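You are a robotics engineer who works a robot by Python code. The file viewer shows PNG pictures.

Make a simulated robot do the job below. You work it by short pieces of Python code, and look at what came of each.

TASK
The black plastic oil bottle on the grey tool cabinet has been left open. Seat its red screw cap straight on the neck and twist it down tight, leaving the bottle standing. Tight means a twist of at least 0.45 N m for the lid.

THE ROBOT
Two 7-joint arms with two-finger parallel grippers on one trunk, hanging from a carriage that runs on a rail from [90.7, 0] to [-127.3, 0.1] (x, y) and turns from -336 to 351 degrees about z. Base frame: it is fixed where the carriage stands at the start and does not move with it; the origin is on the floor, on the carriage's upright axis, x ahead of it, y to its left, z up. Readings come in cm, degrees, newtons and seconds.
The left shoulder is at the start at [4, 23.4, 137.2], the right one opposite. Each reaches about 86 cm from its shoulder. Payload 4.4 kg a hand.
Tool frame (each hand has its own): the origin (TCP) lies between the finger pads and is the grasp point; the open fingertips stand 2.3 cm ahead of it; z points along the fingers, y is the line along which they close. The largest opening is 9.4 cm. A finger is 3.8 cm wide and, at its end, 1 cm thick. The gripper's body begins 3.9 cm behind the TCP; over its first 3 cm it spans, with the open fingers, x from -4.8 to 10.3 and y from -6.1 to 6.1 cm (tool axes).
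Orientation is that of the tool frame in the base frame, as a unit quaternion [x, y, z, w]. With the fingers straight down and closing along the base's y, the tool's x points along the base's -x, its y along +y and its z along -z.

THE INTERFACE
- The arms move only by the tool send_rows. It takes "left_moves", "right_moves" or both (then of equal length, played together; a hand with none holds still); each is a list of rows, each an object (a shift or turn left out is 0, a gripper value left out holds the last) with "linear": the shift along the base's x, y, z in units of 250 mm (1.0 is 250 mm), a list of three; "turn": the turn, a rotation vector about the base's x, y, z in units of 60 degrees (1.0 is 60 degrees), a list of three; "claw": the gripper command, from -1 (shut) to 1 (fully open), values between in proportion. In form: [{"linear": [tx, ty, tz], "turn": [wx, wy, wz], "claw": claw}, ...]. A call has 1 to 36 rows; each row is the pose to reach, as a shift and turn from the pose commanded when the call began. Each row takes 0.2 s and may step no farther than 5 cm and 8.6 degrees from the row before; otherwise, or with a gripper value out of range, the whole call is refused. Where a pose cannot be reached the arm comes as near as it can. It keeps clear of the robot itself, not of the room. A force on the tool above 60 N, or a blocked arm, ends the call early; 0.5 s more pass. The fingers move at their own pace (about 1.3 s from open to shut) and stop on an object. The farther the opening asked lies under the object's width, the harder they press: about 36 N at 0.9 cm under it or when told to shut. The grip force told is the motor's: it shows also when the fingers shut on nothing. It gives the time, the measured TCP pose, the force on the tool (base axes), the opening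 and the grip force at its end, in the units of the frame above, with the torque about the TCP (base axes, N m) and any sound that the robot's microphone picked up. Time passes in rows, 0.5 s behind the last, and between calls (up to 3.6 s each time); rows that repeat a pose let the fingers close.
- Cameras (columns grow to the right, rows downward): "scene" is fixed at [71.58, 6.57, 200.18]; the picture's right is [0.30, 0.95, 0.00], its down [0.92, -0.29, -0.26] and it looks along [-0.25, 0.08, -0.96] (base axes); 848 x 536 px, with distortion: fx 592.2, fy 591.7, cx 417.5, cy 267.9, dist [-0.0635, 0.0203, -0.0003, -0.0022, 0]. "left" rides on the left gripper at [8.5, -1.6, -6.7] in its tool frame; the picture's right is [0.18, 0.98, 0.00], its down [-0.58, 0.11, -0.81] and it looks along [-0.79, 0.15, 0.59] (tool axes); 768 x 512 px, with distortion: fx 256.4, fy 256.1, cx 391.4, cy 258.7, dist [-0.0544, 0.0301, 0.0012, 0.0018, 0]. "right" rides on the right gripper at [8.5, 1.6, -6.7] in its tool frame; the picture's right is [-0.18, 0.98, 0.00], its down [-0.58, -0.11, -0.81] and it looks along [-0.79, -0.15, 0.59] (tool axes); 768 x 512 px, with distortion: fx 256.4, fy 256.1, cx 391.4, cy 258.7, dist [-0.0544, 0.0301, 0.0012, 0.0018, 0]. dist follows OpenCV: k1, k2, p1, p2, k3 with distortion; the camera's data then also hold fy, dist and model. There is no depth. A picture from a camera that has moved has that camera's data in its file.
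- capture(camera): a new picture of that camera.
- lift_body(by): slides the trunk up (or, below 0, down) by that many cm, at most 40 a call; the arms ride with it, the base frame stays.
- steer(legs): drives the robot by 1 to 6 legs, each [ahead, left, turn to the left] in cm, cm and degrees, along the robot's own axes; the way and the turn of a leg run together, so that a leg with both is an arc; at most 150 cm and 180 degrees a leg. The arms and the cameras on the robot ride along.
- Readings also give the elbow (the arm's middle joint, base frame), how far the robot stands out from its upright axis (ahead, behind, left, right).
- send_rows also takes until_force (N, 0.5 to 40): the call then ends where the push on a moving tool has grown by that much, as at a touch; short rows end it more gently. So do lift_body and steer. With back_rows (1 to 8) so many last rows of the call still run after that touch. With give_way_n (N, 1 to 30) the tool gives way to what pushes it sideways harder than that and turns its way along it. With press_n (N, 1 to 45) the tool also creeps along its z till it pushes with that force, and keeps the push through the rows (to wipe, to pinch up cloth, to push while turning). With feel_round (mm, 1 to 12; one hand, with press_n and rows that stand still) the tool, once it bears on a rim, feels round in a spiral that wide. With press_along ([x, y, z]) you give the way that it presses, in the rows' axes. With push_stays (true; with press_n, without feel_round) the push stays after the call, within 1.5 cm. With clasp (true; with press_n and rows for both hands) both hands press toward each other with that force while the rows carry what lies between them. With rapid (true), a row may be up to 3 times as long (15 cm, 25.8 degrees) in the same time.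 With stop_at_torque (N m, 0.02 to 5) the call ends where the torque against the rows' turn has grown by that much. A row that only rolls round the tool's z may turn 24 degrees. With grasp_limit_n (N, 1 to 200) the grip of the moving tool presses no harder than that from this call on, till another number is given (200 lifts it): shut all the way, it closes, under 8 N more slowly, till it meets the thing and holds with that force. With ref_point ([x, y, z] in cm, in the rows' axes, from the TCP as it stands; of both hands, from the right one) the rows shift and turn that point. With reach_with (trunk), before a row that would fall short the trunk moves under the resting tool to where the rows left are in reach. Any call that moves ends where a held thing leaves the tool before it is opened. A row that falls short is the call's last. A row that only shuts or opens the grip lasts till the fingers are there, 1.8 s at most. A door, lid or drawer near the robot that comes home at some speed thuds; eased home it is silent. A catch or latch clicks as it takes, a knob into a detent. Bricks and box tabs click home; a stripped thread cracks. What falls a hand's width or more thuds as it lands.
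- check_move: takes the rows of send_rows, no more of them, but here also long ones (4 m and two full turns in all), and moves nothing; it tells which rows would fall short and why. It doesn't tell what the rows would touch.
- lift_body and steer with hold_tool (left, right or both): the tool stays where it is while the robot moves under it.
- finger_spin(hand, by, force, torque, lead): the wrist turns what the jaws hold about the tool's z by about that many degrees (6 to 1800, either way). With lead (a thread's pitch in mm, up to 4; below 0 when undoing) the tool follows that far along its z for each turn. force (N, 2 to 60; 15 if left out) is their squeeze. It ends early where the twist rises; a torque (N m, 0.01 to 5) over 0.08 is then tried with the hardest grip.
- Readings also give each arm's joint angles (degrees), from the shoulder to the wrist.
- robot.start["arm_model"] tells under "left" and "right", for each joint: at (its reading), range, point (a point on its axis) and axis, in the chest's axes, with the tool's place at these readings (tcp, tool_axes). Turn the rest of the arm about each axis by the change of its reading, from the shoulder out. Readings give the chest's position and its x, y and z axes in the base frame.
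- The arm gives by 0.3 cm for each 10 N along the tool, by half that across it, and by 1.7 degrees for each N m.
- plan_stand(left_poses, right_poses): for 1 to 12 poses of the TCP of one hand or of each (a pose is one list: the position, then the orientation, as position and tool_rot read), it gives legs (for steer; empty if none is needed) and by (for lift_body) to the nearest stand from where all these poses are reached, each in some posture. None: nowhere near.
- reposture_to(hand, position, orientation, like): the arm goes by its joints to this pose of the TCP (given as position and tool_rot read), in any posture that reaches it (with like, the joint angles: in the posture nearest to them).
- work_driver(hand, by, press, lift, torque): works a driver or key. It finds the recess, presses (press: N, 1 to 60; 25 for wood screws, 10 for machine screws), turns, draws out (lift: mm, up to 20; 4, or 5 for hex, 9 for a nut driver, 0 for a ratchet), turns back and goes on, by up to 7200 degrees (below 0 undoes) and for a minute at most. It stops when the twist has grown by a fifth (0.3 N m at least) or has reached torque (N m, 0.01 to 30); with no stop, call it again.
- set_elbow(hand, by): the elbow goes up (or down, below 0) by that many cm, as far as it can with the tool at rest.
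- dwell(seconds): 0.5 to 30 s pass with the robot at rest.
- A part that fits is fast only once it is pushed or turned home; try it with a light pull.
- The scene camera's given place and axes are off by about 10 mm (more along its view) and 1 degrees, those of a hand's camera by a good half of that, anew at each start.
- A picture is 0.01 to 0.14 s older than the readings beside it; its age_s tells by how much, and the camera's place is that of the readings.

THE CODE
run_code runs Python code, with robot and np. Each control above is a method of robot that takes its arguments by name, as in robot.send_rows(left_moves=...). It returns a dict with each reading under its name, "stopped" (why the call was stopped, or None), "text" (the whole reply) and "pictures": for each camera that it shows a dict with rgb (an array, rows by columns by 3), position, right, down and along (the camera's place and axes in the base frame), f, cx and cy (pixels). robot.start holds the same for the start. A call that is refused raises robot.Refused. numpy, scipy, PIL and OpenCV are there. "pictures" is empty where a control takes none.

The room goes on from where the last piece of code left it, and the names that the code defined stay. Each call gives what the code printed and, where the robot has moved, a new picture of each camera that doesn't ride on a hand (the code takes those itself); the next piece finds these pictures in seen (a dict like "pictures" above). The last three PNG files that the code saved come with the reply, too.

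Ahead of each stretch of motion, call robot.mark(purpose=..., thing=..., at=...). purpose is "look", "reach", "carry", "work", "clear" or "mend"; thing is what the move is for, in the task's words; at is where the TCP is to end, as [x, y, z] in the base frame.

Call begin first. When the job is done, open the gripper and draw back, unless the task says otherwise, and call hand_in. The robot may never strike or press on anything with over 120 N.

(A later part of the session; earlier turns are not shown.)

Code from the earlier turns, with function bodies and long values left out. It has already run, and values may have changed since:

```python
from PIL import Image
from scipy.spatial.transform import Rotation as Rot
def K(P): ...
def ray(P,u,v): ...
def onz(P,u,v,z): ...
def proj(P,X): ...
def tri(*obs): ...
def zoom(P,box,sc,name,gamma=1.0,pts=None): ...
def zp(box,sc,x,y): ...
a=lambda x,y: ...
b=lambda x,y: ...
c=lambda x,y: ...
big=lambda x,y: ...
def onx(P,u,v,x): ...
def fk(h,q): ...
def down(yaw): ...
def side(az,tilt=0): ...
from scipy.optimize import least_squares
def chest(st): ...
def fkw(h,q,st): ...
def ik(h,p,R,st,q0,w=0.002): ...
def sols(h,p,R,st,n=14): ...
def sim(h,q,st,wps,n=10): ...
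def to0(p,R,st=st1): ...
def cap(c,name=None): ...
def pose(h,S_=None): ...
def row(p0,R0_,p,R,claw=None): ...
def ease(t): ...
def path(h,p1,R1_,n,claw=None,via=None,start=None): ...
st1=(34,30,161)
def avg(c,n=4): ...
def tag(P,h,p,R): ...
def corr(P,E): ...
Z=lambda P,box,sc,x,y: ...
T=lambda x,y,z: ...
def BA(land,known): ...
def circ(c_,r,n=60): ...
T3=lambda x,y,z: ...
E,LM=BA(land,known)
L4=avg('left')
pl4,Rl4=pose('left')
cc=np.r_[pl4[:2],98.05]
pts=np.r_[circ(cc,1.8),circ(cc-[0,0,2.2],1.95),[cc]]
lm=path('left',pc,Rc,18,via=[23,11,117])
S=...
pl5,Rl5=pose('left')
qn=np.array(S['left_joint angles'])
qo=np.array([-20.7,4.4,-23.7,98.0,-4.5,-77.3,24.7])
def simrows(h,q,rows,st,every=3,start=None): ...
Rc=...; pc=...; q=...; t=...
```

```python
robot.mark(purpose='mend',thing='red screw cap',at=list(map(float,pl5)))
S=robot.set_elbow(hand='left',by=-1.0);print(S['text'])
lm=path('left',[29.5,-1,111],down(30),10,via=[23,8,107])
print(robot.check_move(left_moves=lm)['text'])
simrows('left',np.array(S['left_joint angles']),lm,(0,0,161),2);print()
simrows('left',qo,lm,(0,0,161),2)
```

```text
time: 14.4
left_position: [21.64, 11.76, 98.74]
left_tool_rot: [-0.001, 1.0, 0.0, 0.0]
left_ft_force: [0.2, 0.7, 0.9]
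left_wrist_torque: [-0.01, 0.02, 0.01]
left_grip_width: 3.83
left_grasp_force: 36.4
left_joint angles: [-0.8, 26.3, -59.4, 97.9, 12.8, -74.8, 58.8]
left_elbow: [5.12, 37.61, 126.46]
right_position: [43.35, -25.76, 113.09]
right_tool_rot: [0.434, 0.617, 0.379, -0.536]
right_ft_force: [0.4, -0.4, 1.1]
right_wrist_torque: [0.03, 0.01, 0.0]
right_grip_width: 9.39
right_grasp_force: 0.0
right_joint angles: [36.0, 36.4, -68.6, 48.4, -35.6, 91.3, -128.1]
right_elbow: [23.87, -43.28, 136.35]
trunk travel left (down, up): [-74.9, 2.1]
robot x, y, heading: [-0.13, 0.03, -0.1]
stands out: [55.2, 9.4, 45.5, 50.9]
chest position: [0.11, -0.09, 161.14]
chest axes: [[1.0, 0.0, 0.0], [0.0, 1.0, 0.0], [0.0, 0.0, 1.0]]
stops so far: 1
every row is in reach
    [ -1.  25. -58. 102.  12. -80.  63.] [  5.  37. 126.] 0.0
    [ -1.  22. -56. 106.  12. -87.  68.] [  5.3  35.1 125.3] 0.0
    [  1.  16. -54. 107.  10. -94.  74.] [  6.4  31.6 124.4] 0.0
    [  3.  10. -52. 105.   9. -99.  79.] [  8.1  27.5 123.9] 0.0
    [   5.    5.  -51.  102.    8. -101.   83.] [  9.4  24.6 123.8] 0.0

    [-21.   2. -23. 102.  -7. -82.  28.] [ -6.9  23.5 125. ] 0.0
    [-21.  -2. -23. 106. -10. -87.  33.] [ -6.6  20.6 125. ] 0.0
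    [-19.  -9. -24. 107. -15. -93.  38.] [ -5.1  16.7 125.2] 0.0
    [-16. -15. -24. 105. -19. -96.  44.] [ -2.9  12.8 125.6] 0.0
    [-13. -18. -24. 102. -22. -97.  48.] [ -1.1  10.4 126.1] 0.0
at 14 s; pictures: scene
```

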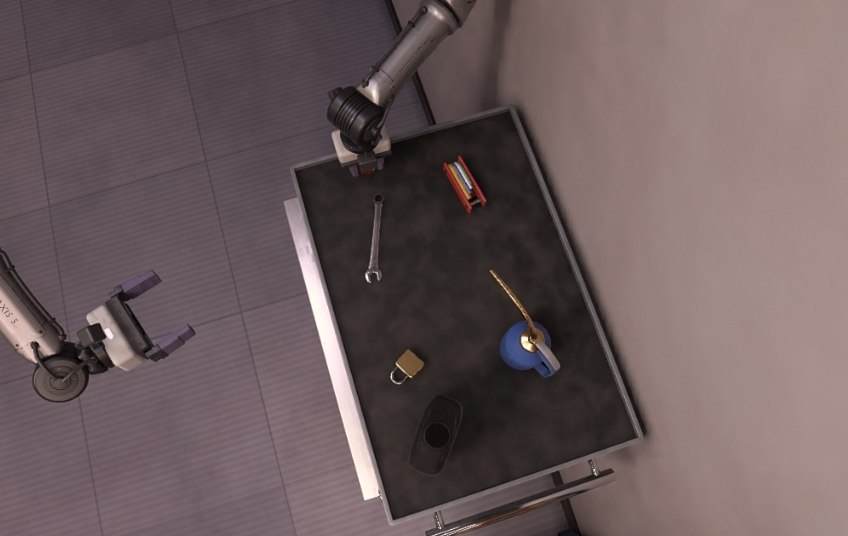

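```python
robot.mark(purpose='carry',thing='red screw cap',at=[72,8.8,124])
S=robot.send_rows(left_moves=lm);print(S['text'])
pc,Rc=to0([72,8.8,124],down(110),st1);print(pc)
lm=path('left',pc,Rc,10)
print(robot.check_move(left_moves=lm)['text'])
simrows('left',np.array(S['left_joint angles']),lm,(0,0,161),2)
```

```text
time: 16.9
left_position: [29.4, -1.02, 110.97]
left_tool_rot: [-0.259, 0.966, 0.002, -0.001]
left_ft_force: [0.3, -0.3, -1.0]
left_wrist_torque: [-0.01, 0.03, -0.03]
left_grip_width: 3.82
left_grasp_force: 36.5
left_joint angles: [4.5, 4.8, -50.4, 102.1, 6.7, -101.4, 81.5]
left_elbow: [8.99, 24.54, 124.07]
right_position: [43.38, -25.85, 113.11]
right_tool_rot: [0.433, 0.617, 0.379, -0.537]
right_ft_force: [0.2, 0.9, -0.3]
right_wrist_torque: [0.03, 0.01, 0.03]
right_grip_width: 9.39
right_grasp_force: 0.1
right_joint angles: [36.0, 36.4, -68.6, 48.4, -35.6, 91.3, -128.1]
right_elbow: [23.87, -43.28, 136.35]
left joints allow a turn about the tool's z of: [330.0, -70.0]
trunk travel left (down, up): [-74.9, 2.1]
robot x, y, heading: [-0.13, 0.03, -0.1]
stands out: [55.1, 9.4, 31.4, 50.9]
chest position: [0.1, -0.08, 161.14]
chest axes: [[1.0, 0.0, -0.0001], [0.0, 1.0, 0.0001], [0.0001, -0.0001, 1.0]]
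stops so far: 1
[ 37.31 -11.38 124.  ]
every row is in reach
    [   5.    1.  -49.  102.    5. -105.   87.] [  9.4  21.9 123.8] 0.0
    [   7.   -5.  -46.  101.    1. -109.   95.] [ 10.4  18.1 124.4] 0.0
    [   9.  -12.  -43.   99.   -3. -113.  104.] [ 11.7  13.8 125.5] 0.0
    [   8.  -21.  -37.   96.  -12. -115.  108.] [ 11.4   8.4 127.4] 0.0
    [  11.  -23.  -37.   94.  -13. -115.  116.] [ 12.7   7.1 128.3] 0.64
at 17 s; pictures: scene
```

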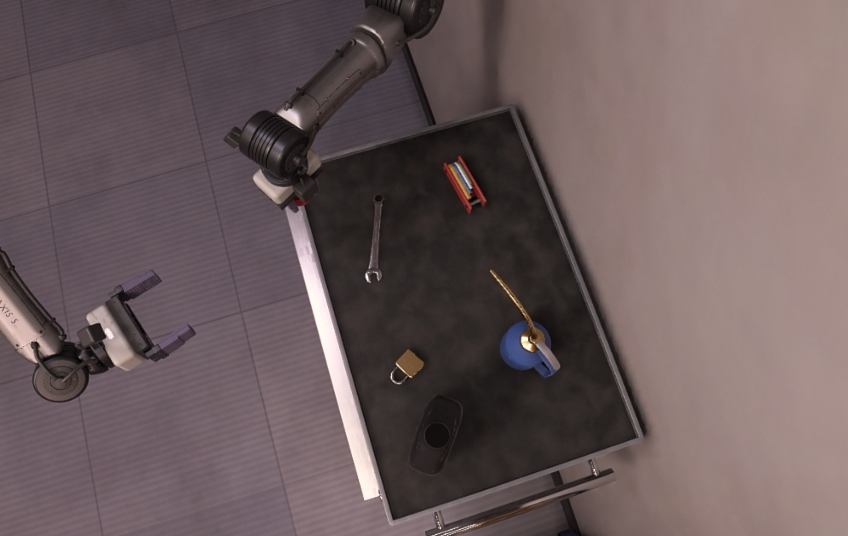

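```python
S=robot.send_rows(left_moves=lm);print(S['text'])
L5=cap('left','l.png')
```

```text
time: 20.4
left_position: [37.3, -11.22, 124.05]
left_tool_rot: [-0.643, 0.766, 0.001, 0.002]
left_ft_force: [-0.7, 0.1, -0.6]
left_wrist_torque: [0.0, 0.01, 0.0]
left_grip_width: 3.81
left_grasp_force: 35.8
left_joint angles: [39.5, -1.7, -69.8, 93.9, 37.8, -107.2, 157.6]
left_elbow: [28.55, 19.52, 133.03]
right_position: [43.39, -25.87, 113.12]
right_tool_rot: [0.434, 0.617, 0.379, -0.536]
right_ft_force: [-0.8, -0.3, 1.0]
right_wrist_torque: [-0.03, 0.0, -0.03]
right_grip_width: 9.39
right_grasp_force: 0.1
right_joint angles: [36.0, 36.5, -68.6, 48.6, -35.5, 91.2, -128.0]
right_elbow: [23.43, -43.81, 135.94]
left joints allow a turn about the tool's z of: [350.0, -30.0]
trunk travel left (down, up): [-74.9, 2.1]
robot x, y, heading: [-0.13, 0.03, -0.1]
stands out: [55.2, 9.4, 29.7, 50.9]
chest position: [0.11, -0.09, 161.1]
chest axes: [[1.0, 0.0, 0.0], [0.0, 1.0, -0.0001], [0.0, 0.0001, 1.0]]
stops so far: 1
at 20 s; pictures: scene, l.png
```

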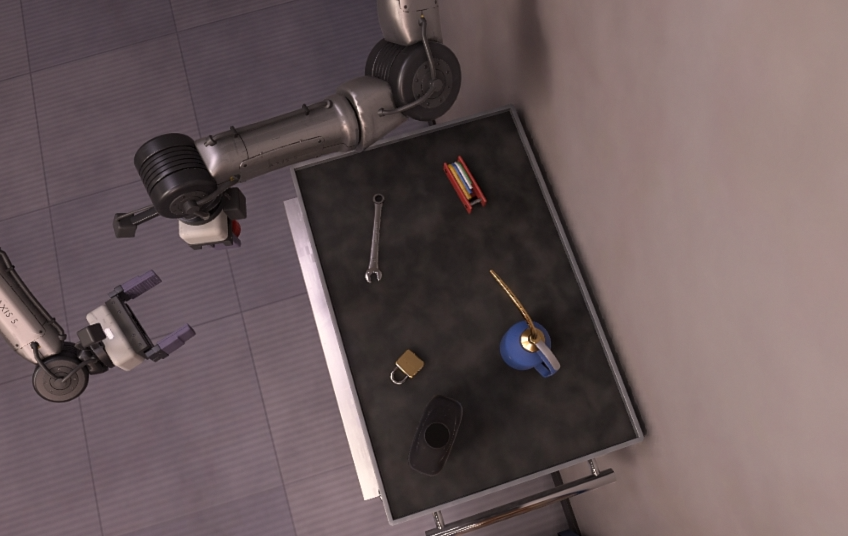

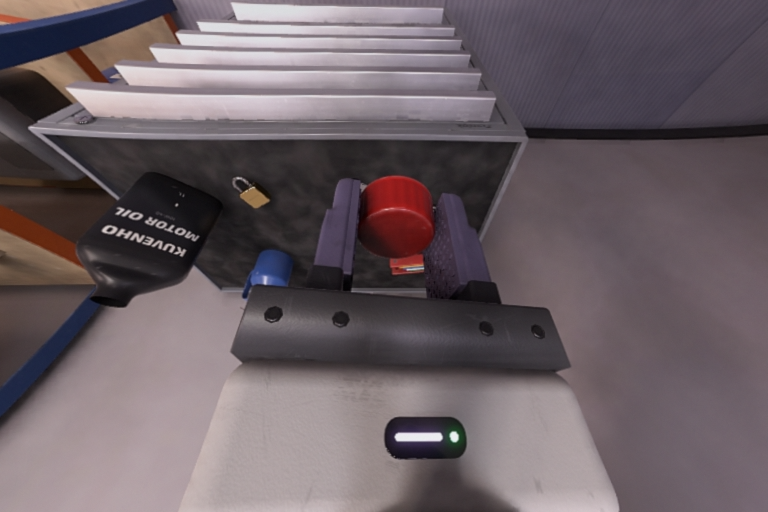

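```python
S=robot.steer(legs=[[34,0,0],[0,0,30]]);print(S['text'])
L6=avg('left');R6=avg('right');P6=avg('scene');L6['h']='left';R6['h']='right';P6['h']='scene'
Image.fromarray(L6['rgb']).save('l.png');Image.fromarray(R6['rgb']).save('r.png');S6=S
```

```text
time: 24.1
left_position: [71.94, 8.76, 124.0]
left_tool_rot: [0.82, -0.573, 0.0, -0.002]
left_ft_force: [-0.3, 0.7, 0.5]
left_wrist_torque: [0.02, 0.0, -0.01]
left_grip_width: 3.81
left_grasp_force: 36.5
left_joint angles: [39.5, -1.7, -69.8, 93.9, 37.8, -107.2, 157.5]
left_elbow: [49.14, 31.04, 132.95]
right_position: [84.29, -0.66, 113.26]
right_tool_rot: [0.259, 0.708, 0.227, -0.617]
right_ft_force: [-0.3, -0.2, 0.1]
right_wrist_torque: [0.0, 0.0, 0.0]
right_grip_width: 9.39
right_grasp_force: 0.2
right_joint angles: [36.1, 36.5, -68.6, 48.6, -35.6, 91.3, -128.0]
right_elbow: [75.96, -25.95, 136.16]
trunk travel left (down, up): [-74.8, 2.2]
robot x, y, heading: [33.9, 0.04, 30.2]
stands out: [55.2, 9.4, 29.7, 50.9]
chest position: [33.96, -0.01, 161.11]
chest axes: [[0.866, 0.5001, 0.0], [-0.5001, 0.866, -0.0001], [0.0, 0.0001, 1.0]]
stops so far: 1
at 24 s; pictures: scene, l.png, r.png
```

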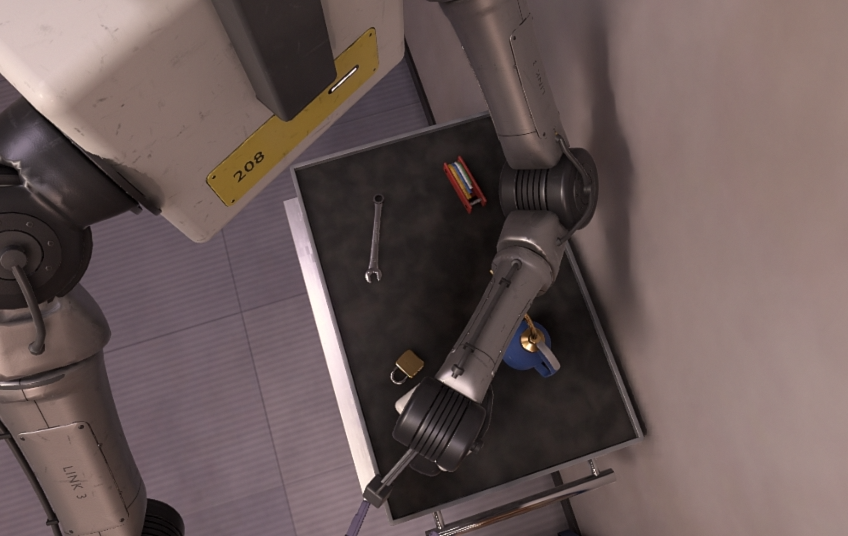

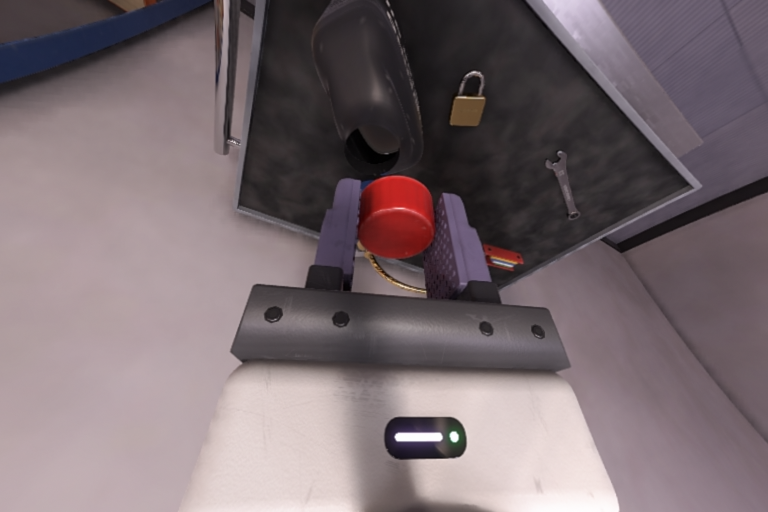

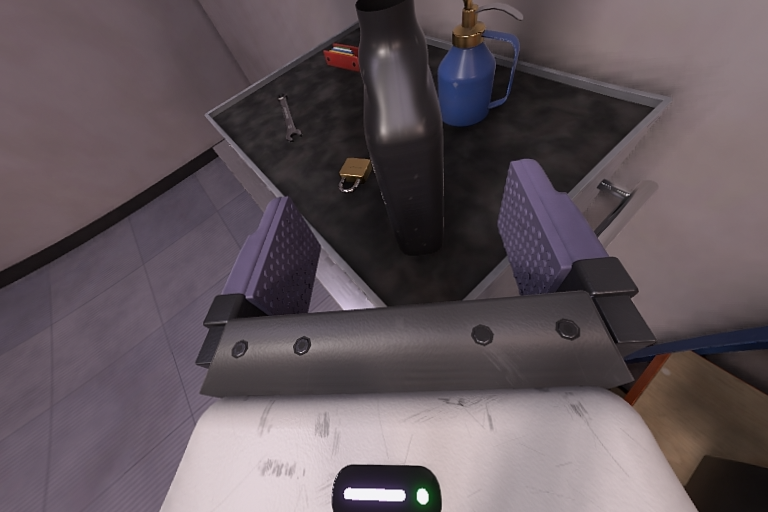

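```python
nk=LM['neck'].copy()
def sup(cx,z,az=-39.7,A=5.75,B=2.9,n=80,e=4):
    t=np.linspace(0,2*np.pi,n,endpoint=False);x=A*np.sign(np.cos(t))*abs(np.cos(t))**(2/e);y=B*np.sign(np.sin(t))*abs(np.sin(t))**(2/e)
    return Rot.from_euler('z',az,degrees=True).apply(np.c_[x,y,0*t])+[cx[0],cx[1],z]
pts=np.r_[circ(nk,1.78),sup(nk,96),sup(nk,110)]
zoom(L6,(290,0,460,200),6,'a.png',0.5,proj(corr(L6,E),pts))
zoom(R6,(320,0,490,270),4,'b.png',0.5,proj(corr(R6,E),pts))
zoom(L6,(335,115,415,190),12,'c.png',0.45)
```

```text
at 24 s; pictures: a.png, b.png, c.png
```

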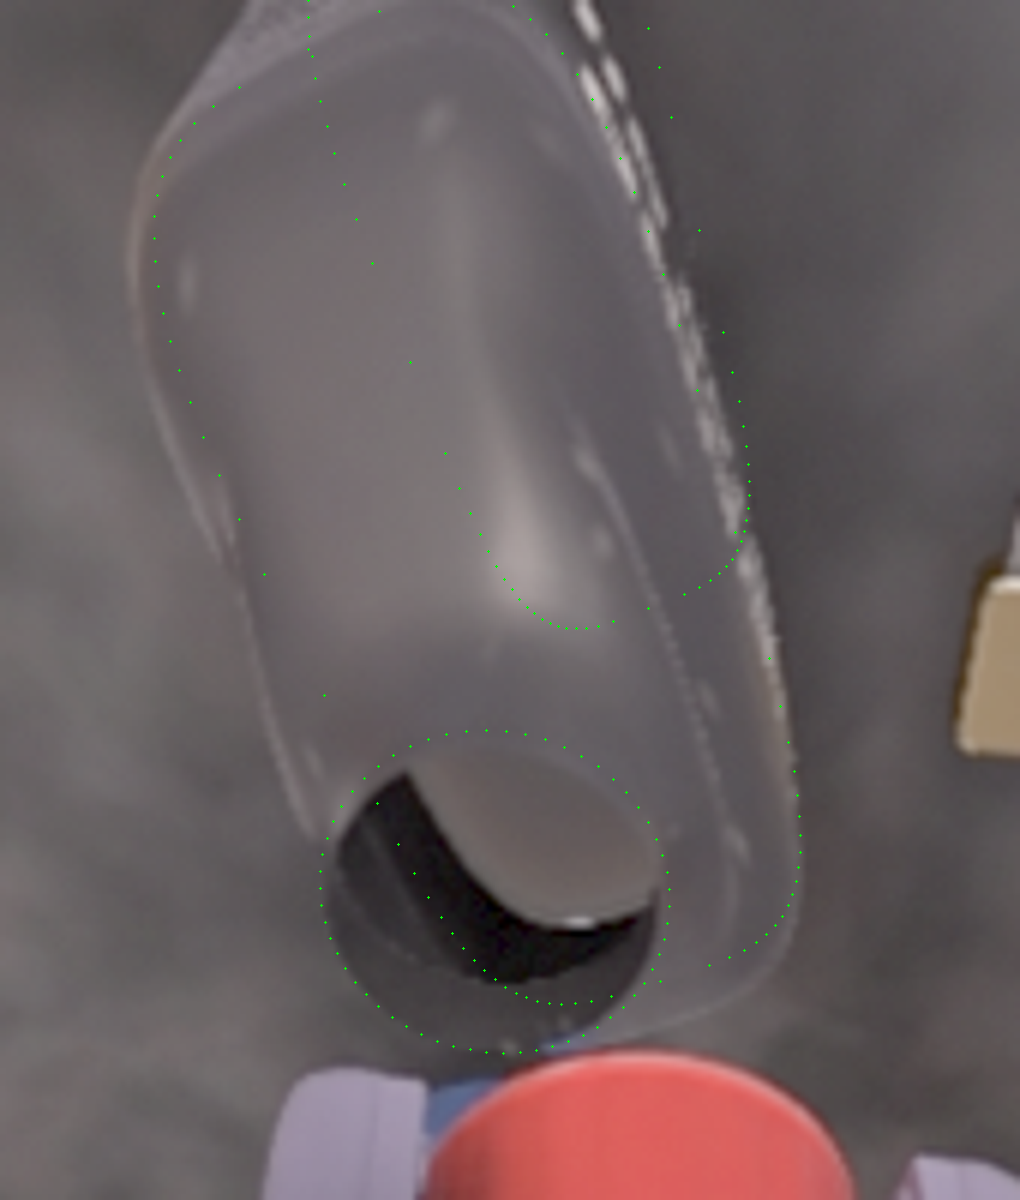

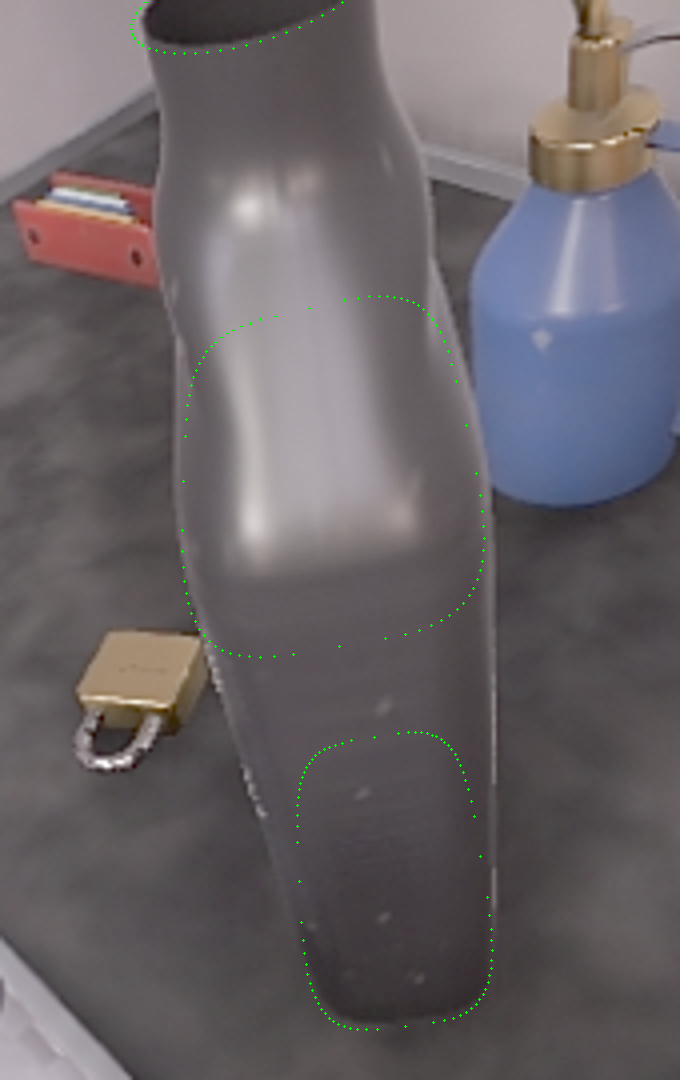

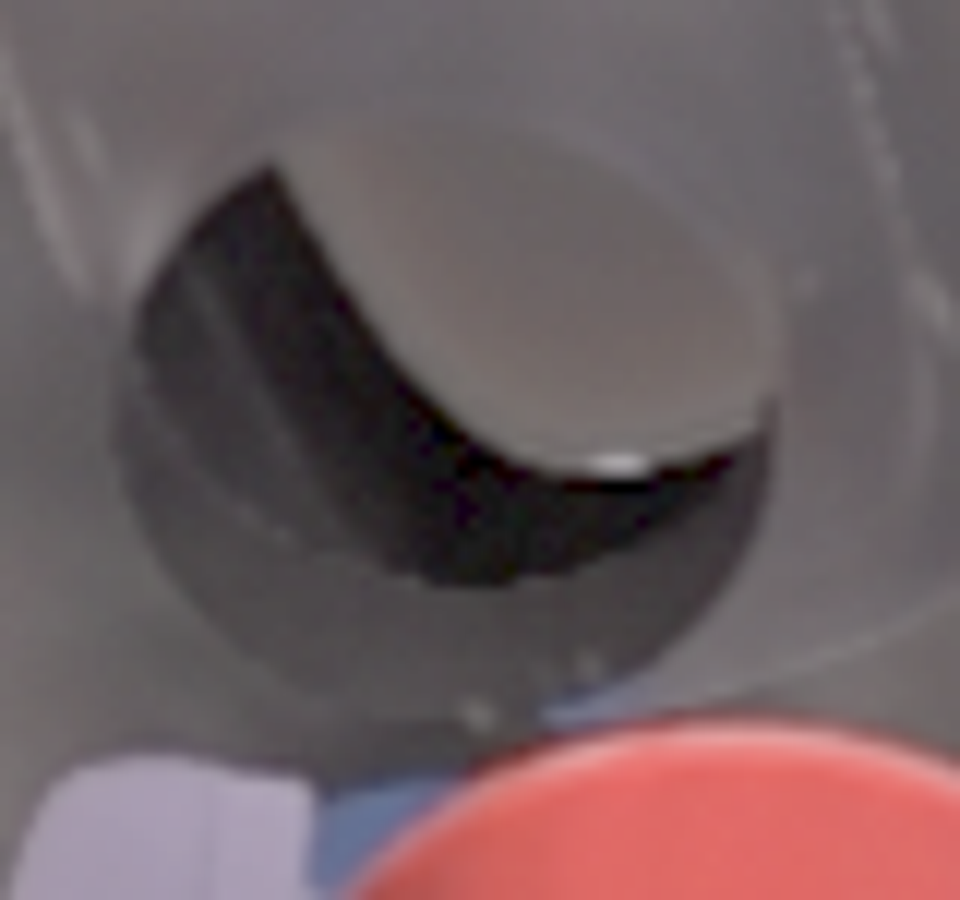

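```python
ph=[75.9,6.8,105.6]
rm=path('right',ph,side(140.3,8),11,via=[81.5,2.1,106.5])
t=robot.check_move(right_moves=rm)['text'];print(t)
stw=(33.9,30.1,161.1)
simrows('right',np.array(S['right_joint angles']),rm,stw,3)
if 'every row' in t:
    robot.mark(purpose='reach',thing='black plastic oil bottle',at=ph)
    S=robot.send_rows(right_moves=rm);print(S['text'])
    L7=avg('left');R7=avg('right');L7['h']='left';R7['h']='right'
    zoom(R7,(150,0,700,400),2,'r.png',0.6);zoom(L7,(150,0,700,400),2,'l.png',0.6)
```

```text
every row is in reach
    [  35.   33.  -69.   44.  -36.   91. -131.] [ 75.3 -23.7 134.7] 0.0
    [  34.   27.  -70.   39.  -37.   90. -133.] [ 73.9 -20.8 133. ] 0.0
    [  32.   25.  -70.   39.  -38.   86. -134.] [ 72.6 -19.5 131.8] 0.0
time: 26.7
left_position: [71.94, 8.8, 124.0]
left_tool_rot: [0.82, -0.573, 0.0, -0.002]
left_ft_force: [0.1, 0.2, -0.6]
left_wrist_torque: [-0.01, -0.02, 0.03]
left_grip_width: 3.81
left_grasp_force: 36.2
left_joint angles: [39.5, -1.7, -69.8, 93.9, 37.8, -107.2, 157.5]
left_elbow: [49.14, 31.04, 132.95]
right_position: [76.05, 6.72, 105.45]
right_tool_rot: [0.255, 0.709, 0.224, -0.618]
right_ft_force: [0.8, 0.2, -0.1]
right_wrist_torque: [0.01, 0.0, 0.01]
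right_grip_width: 9.39
right_grasp_force: 0.3
right_joint angles: [31.4, 23.1, -69.6, 39.7, -39.3, 84.8, -133.4]
right_elbow: [71.97, -19.04, 131.22]
right joints allow a turn about the tool's z of: [320.0, -40.0]
trunk travel left (down, up): [-74.8, 2.2]
robot x, y, heading: [33.9, 0.04, 30.2]
stands out: [51.9, 9.4, 29.7, 42.7]
chest position: [33.96, -0.0, 161.11]
chest axes: [[0.8658, 0.5004, 0.0], [-0.5004, 0.8658, 0.0002], [0.0001, -0.0001, 1.0]]
stops so far: 1
at 27 s; pictures: scene, r.png, l.png
```

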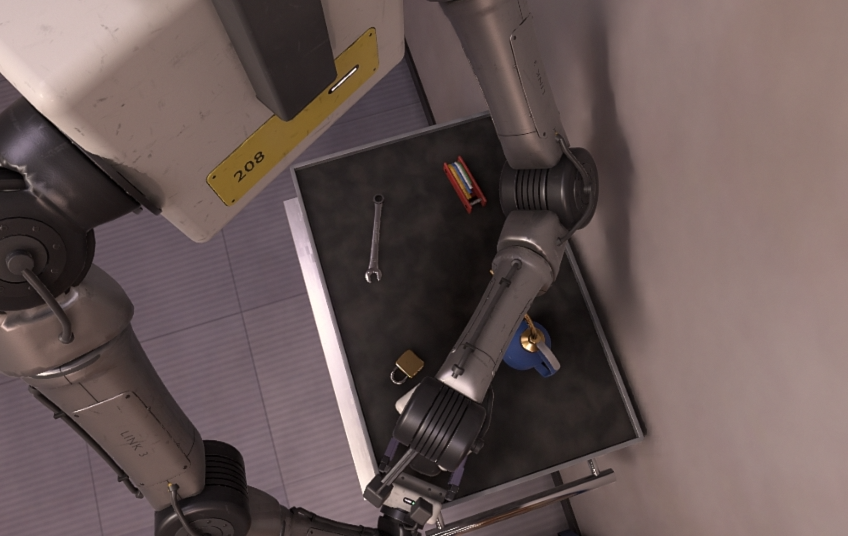

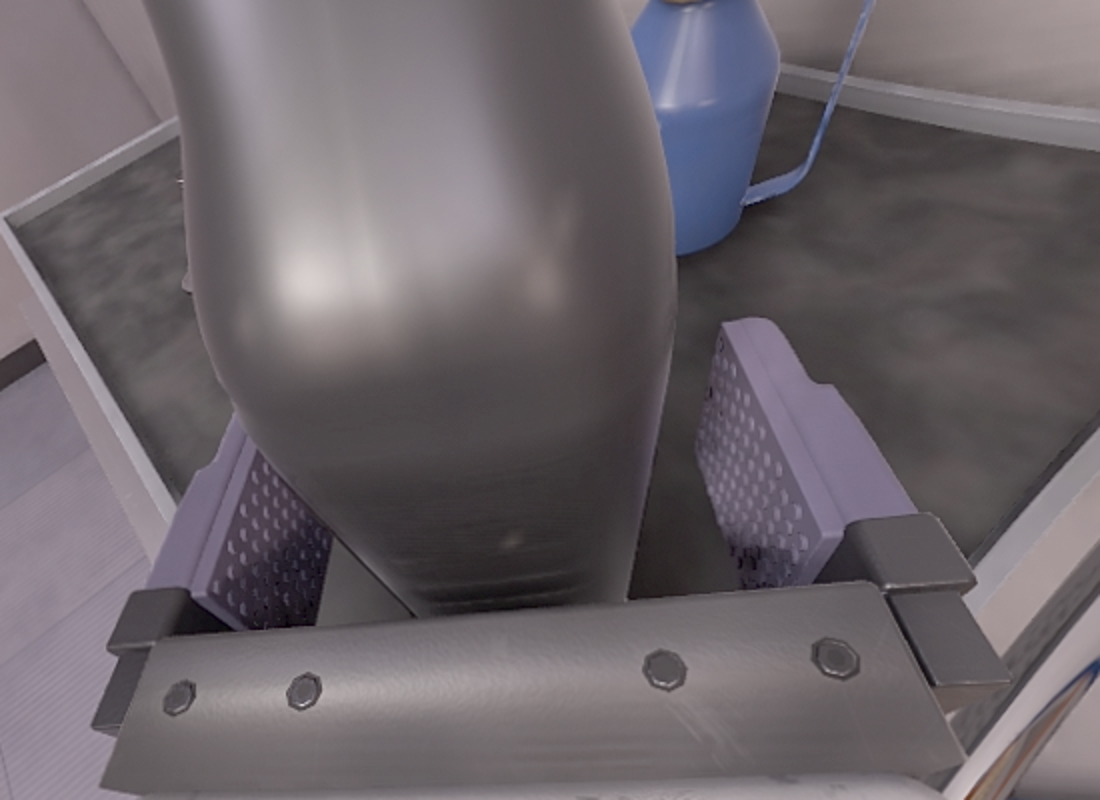

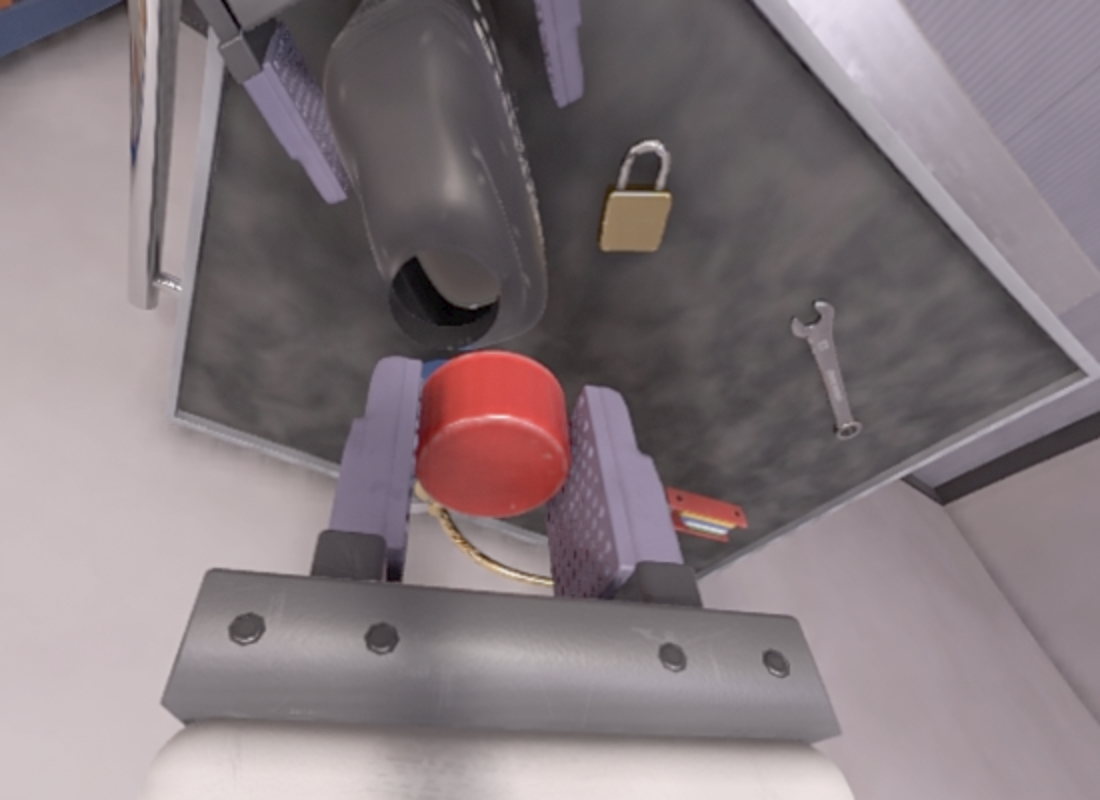

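```python
pr7,Rr7=pose('right')
tips=pr7+Rr7.apply([[1.85,4.7,2.3],[1.85,-4.7,2.3]])
d=proj(corr(L7,E),tips)-np.array([zp((150,0),2,347,198),zp((150,0),2,560,107)]);print(d)
if abs(d).max()<3:
    robot.mark(purpose='reach',thing='black plastic oil bottle',at=list(map(float,pr7)))
    S=robot.send_rows(right_moves=[{'claw':-1}],grasp_limit_n=22);print(S['text'])
    L8=avg('left',8);L8['h']='left'
    zoom(L8,(335,115,415,190),12,'c.png',0.45,proj(corr(L8,E),circ(nk,1.68)))
```

```text
[[ 0.28 -1.43]
 [-1.7  -0.84]]
time: 28.8
left_position: [71.95, 8.78, 124.01]
left_tool_rot: [0.82, -0.573, 0.0, -0.002]
left_ft_force: [0.8, -0.5, 0.0]
left_mean force: [0.06, -0.02, 0.01]
left_wrist_torque: [-0.03, -0.04, -0.03]
left_grip_width: 3.81
left_grasp_force: 36.5
left_joint angles: [39.5, -1.7, -69.8, 93.9, 37.8, -107.2, 157.5]
left_elbow: [49.14, 31.04, 132.95]
right_position: [76.06, 6.7, 105.43]
right_tool_rot: [0.255, 0.709, 0.224, -0.618]
right_ft_force: [-0.1, 0.3, 0.1]
right_mean force: [-0.07, 0.12, 0.07]
right_wrist_torque: [0.0, 0.0, 0.0]
right_grip_width: 5.67
right_grasp_force: 20.6
right_joint angles: [31.4, 23.1, -69.6, 39.6, -39.3, 84.8, -133.4]
right_elbow: [71.97, -19.04, 131.22]
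right joints allow a turn about the tool's z of: [320.0, -40.0]
trunk travel left (down, up): [-74.8, 2.2]
robot x, y, heading: [33.9, 0.04, 30.2]
stands out: [51.8, 9.4, 29.7, 42.7]
chest position: [33.96, -0.0, 161.11]
chest axes: [[0.8658, 0.5004, 0.0], [-0.5004, 0.8658, 0.0], [0.0, 0.0, 1.0]]
stops so far: 1
at 29 s; pictures: scene, c.png
```

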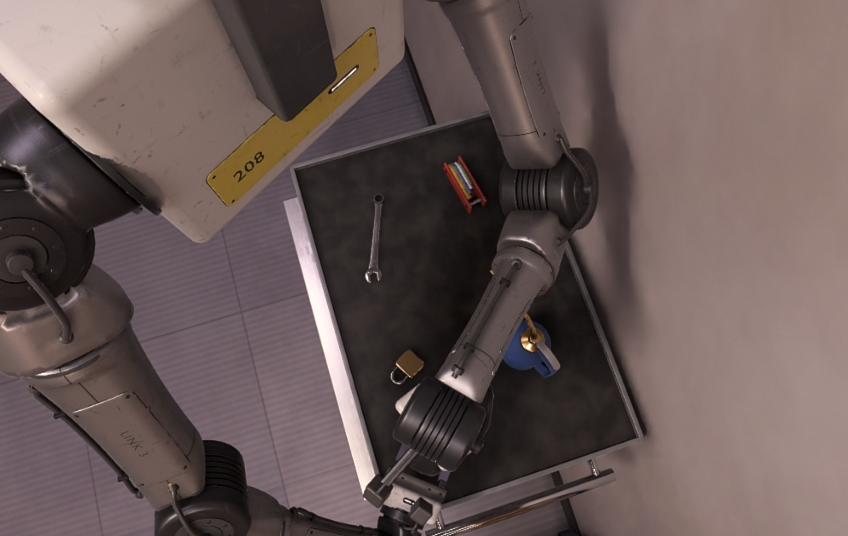

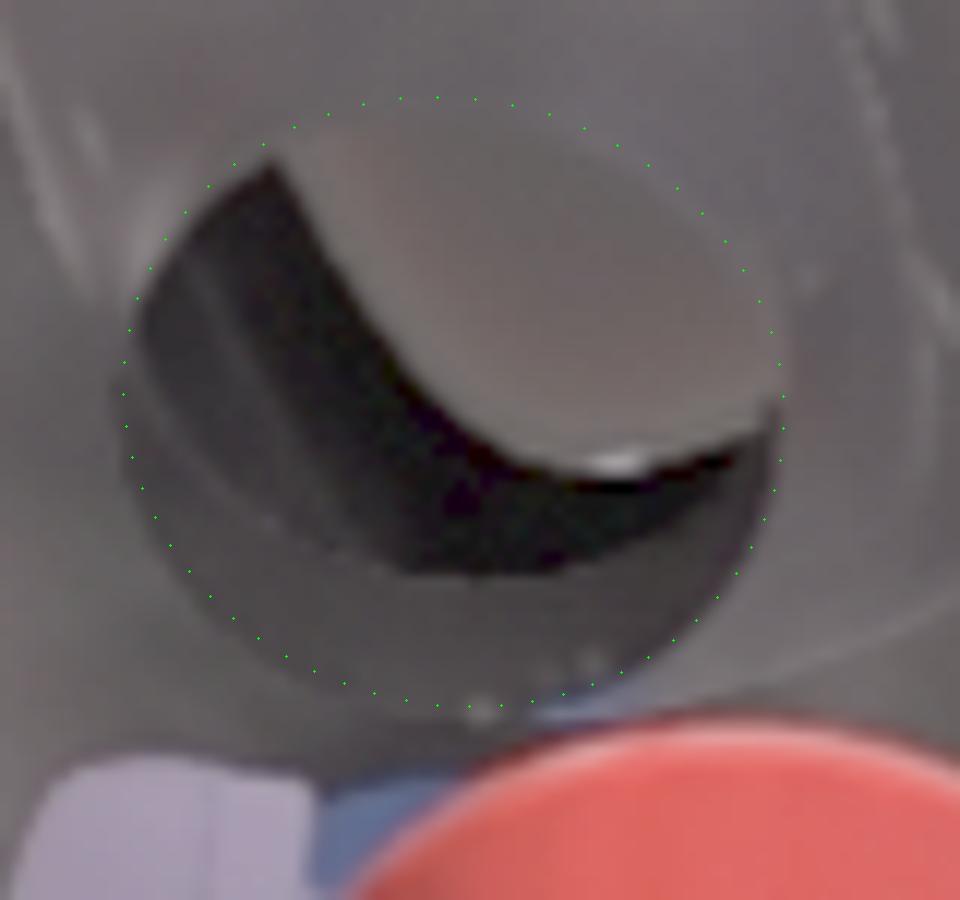

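```python
nk=np.array([73.32,8.88,117.0])
robot.mark(purpose='carry',thing='red screw cap',at=[73.3,8.9,118.5])
S=robot.send_rows(left_moves=path('left',[73.32,8.88,120.6],down(110),6,via=[73.2,8.88,123]));print(S['text'])
L9=avg('left',8);L9['h']='left';pl9,Rl9=pose('left')
cb=pl9+Rl9.apply([0,0,2.93])
zoom(L9,(335,130,465,270),7,'a.png',0.45,proj(corr(L9,E),np.r_[circ(nk,1.75),circ(cb,1.95)]))
zoom(L9,(335,130,465,270),7,'b.png',0.45)
```

```text
time: 30.3
left_position: [73.32, 8.97, 121.07]
left_tool_rot: [0.819, -0.574, 0.003, -0.002]
left_ft_force: [-3.7, 1.8, 11.6]
left_wrist_torque: [-0.04, -0.08, -0.03]
left_grip_width: 3.81
left_grasp_force: 35.7
left_joint angles: [38.8, -2.5, -70.4, 87.9, 36.0, -102.1, 154.5]
left_elbow: [48.79, 30.5, 132.72]
right_position: [76.1, 6.68, 105.44]
right_tool_rot: [0.255, 0.708, 0.224, -0.619]
right_ft_force: [1.5, -0.7, -0.6]
right_wrist_torque: [0.01, 0.08, 0.03]
right_grip_width: 5.67
right_grasp_force: 21.0
right_joint angles: [31.4, 22.9, -69.6, 39.2, -39.2, 85.2, -133.6]
right_elbow: [72.02, -19.19, 131.24]
left joints allow a turn about the tool's z of: [350.0, -30.0]
trunk travel left (down, up): [-74.8, 2.2]
robot x, y, heading: [33.9, 0.04, 30.2]
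stands out: [51.9, 9.4, 29.6, 42.6]
chest position: [33.98, 0.01, 161.14]
chest axes: [[0.8658, 0.5004, 0.0003], [-0.5004, 0.8658, 0.0001], [-0.0003, -0.0002, 1.0]]
stops so far: 1
at 30 s; pictures: scene, a.png, b.png
```

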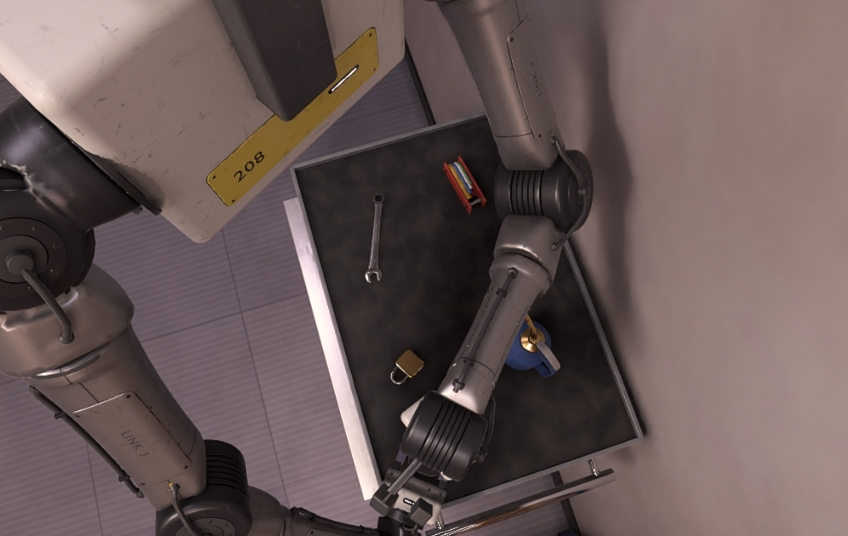

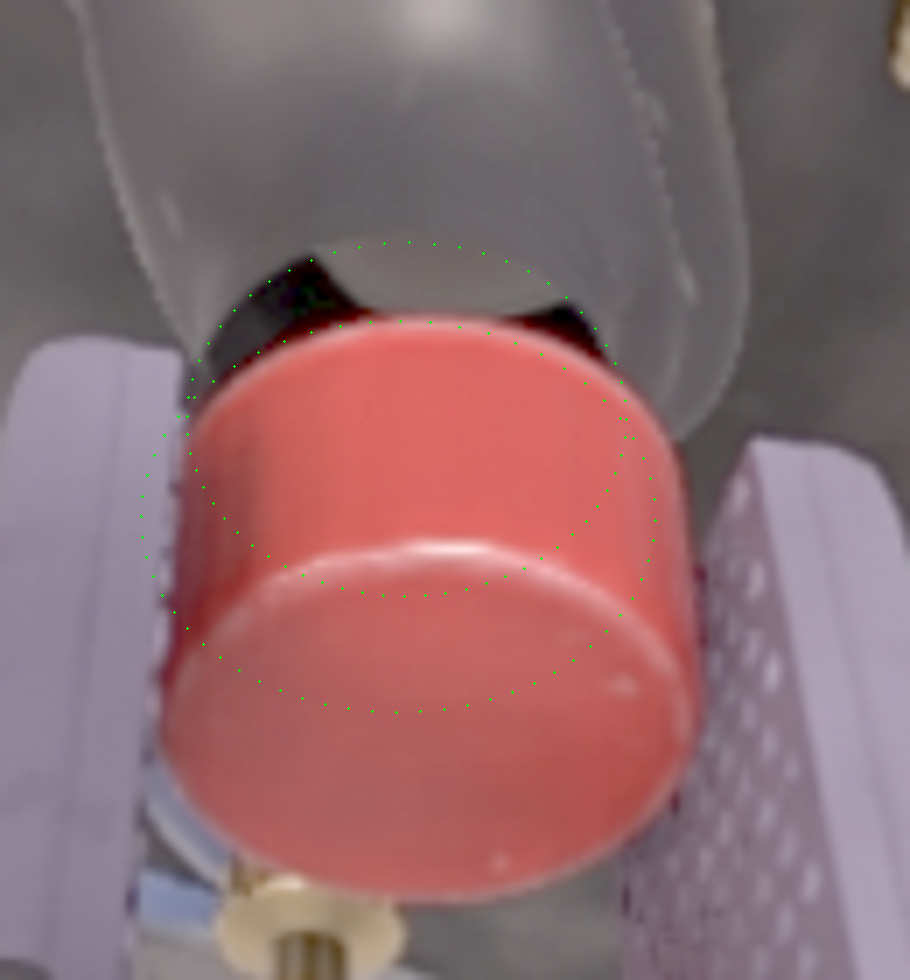

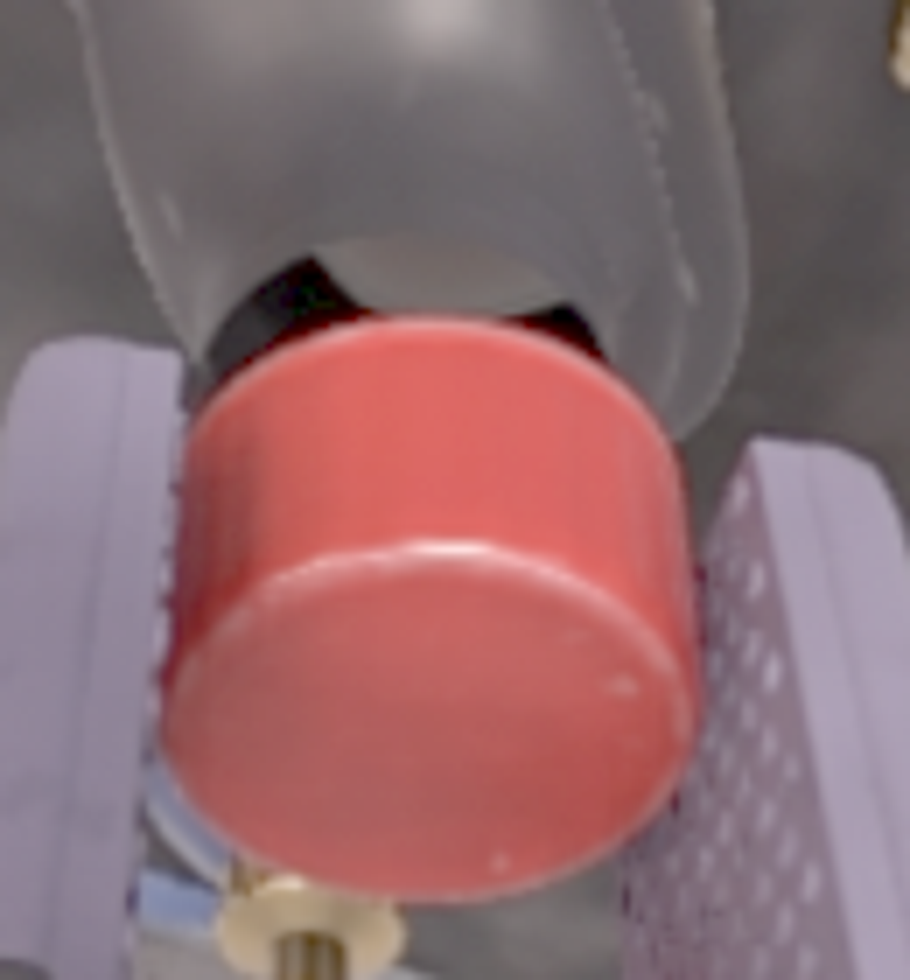

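```python
C=robot.capture(camera='left');print(C['text'])
print(L9['position'],C['pictures']['left']['position'])
S9=S;S=C
R9=avg('right');R9['h']='right';zoom(R9,(0,0,768,512),1,'r.png',0.6);zoom(L9,(0,0,768,512),1,'l.png',0.6)
zoom(L5,(60,230,190,320),8,'a.png',0.5)
```

```text
taken
[ 77.57   1.47 127.63] [ 77.57   1.47 127.63]
at 30 s; pictures: r.png, l.png, a.png
```

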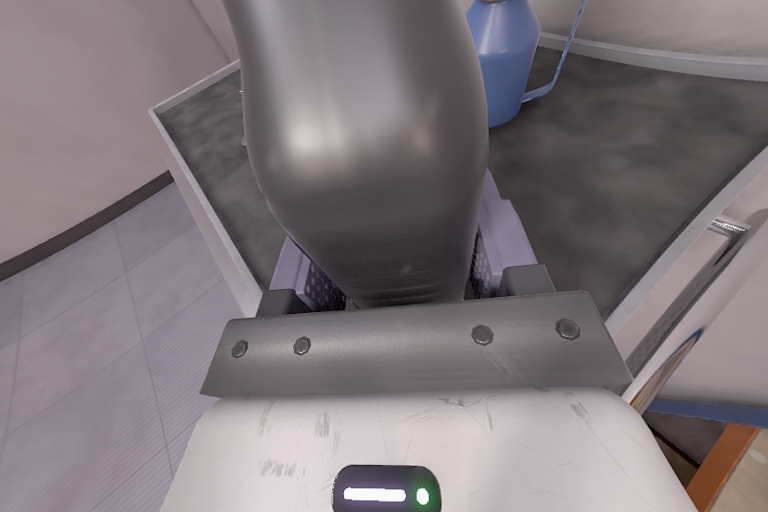

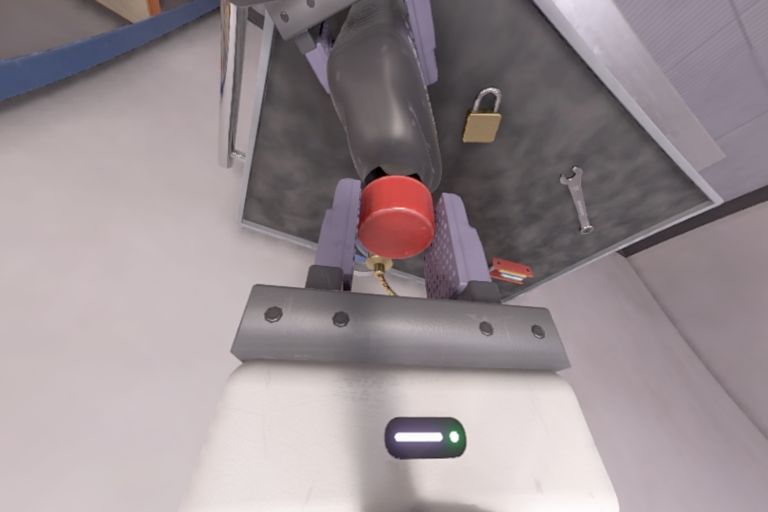

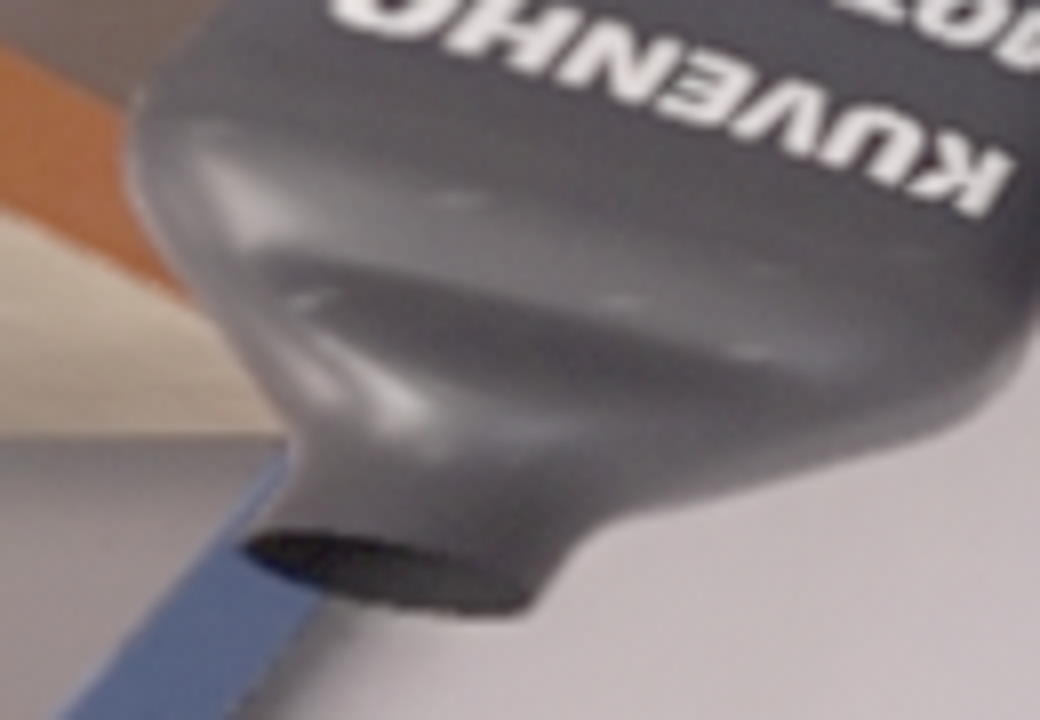

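```python
S=robot.dwell(seconds=0.6);print(S['text'])
pl9,Rl9=pose('left');print('tool z',Rl9.apply([0,0,1])*57.3)
def fitc(obs,z=None,r=None,x0=None):
    def f(x):
        zz=x[2] if z is None else z;rr=x[3] if r is None else r
        return [np.linalg.norm(onz(corr(P,E),u,v,zz)[:2]-x[:2])-rr for P,u,v in obs]
    o=least_squares(f,[73.3,8.9,117,1.68]);return o.x,np.round(o.fun,2)
o8=[Z(L8,(335,115),12,*p) for p in [(272,157),(190,225),(137,320),(116,420),(160,560),(260,665),(600,688),(700,615),(765,500),(779,410),(720,245),(560,135),(400,112)]]
o9=[Z(L9,(335,130),7,*p) for p in [(312,256),(255,292),(212,348),(410,236),(500,255),(567,302),(603,355)]]
print(fitc(o8,z=117),fitc(o9,z=117,r=1.68),fitc(o8+o9))
L5['h']='left';o5=[Z(L5,(60,230),8,*p) for p in [(243,548),(320,530),(430,545),(532,605),(470,618),(330,590)]]
print(fitc(o8+o5))
```

```text
time: 30.9
left_position: [73.32, 8.98, 121.06]
left_tool_rot: [0.819, -0.574, 0.003, -0.003]
left_ft_force: [-2.7, 2.2, 11.5]
left_mean force: [-2.59, 2.18, 12.13]
left_wrist_torque: [-0.02, -0.14, 0.03]
left_grip_width: 3.81
left_grasp_force: 35.7
left_joint angles: [38.7, -2.5, -70.4, 88.0, 35.9, -102.1, 154.5]
left_elbow: [48.79, 30.5, 132.72]
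right_position: [76.09, 6.7, 105.43]
right_tool_rot: [0.255, 0.708, 0.224, -0.619]
right_ft_force: [-0.7, -1.1, 0.7]
right_mean force: [0.1, -1.22, 0.21]
right_wrist_torque: [0.04, 0.05, 0.01]
right_grip_width: 5.67
right_grasp_force: 21.4
right_joint angles: [31.4, 23.0, -69.6, 39.5, -39.2, 85.0, -133.4]
right_elbow: [72.02, -19.19, 131.24]
trunk travel left (down, up): [-74.8, 2.2]
robot x, y, heading: [33.9, 0.04, 30.2]
stands out: [51.9, 9.4, 29.6, 42.7]
chest position: [33.98, 0.01, 161.11]
chest axes: [[0.8658, 0.5004, 0.0003], [-0.5004, 0.8658, 0.0], [-0.0002, -0.0002, 1.0]]
stops so far: 1
tool z [  0.48   0.08 -57.3 ]
(array([ 73.31,   8.9 , 117.  ,   1.68]), array([-0.02, -0.03, -0.03,  0.01,  0.03,  0.04, -0.03, -0.03, -0.02,
        0.02,  0.04,  0.01,  0.01])) (array([ 73.37,   8.8 , 117.  ,   1.68]), array([ 0.01, -0.01, -0.03,  0.02,  0.01, -0.02, -0.02])) (array([ 73.17,   9.19, 116.44,   1.75]), array([-0.03, -0.03, -0.03,  0.02,  0.04,  0.06, -0.02, -0.04, -0.03,
        0.  ,  0.03, -0.  ,  0.  ,  0.  , -0.02, -0.04,  0.03,  0.03,
        0.01,  0.01]))
(array([ 73.31,   8.9 , 116.92,   1.67]), array([-0.04, -0.04, -0.02,  0.04,  0.07,  0.11,  0.04,  0.02,  0.01,
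        0.03,  0.04, -0.01, -0.01,  0.08, -0.07,  0.03, -0.16, -0.07,
       -0.05]))
at 31 s; pictures: scene
```

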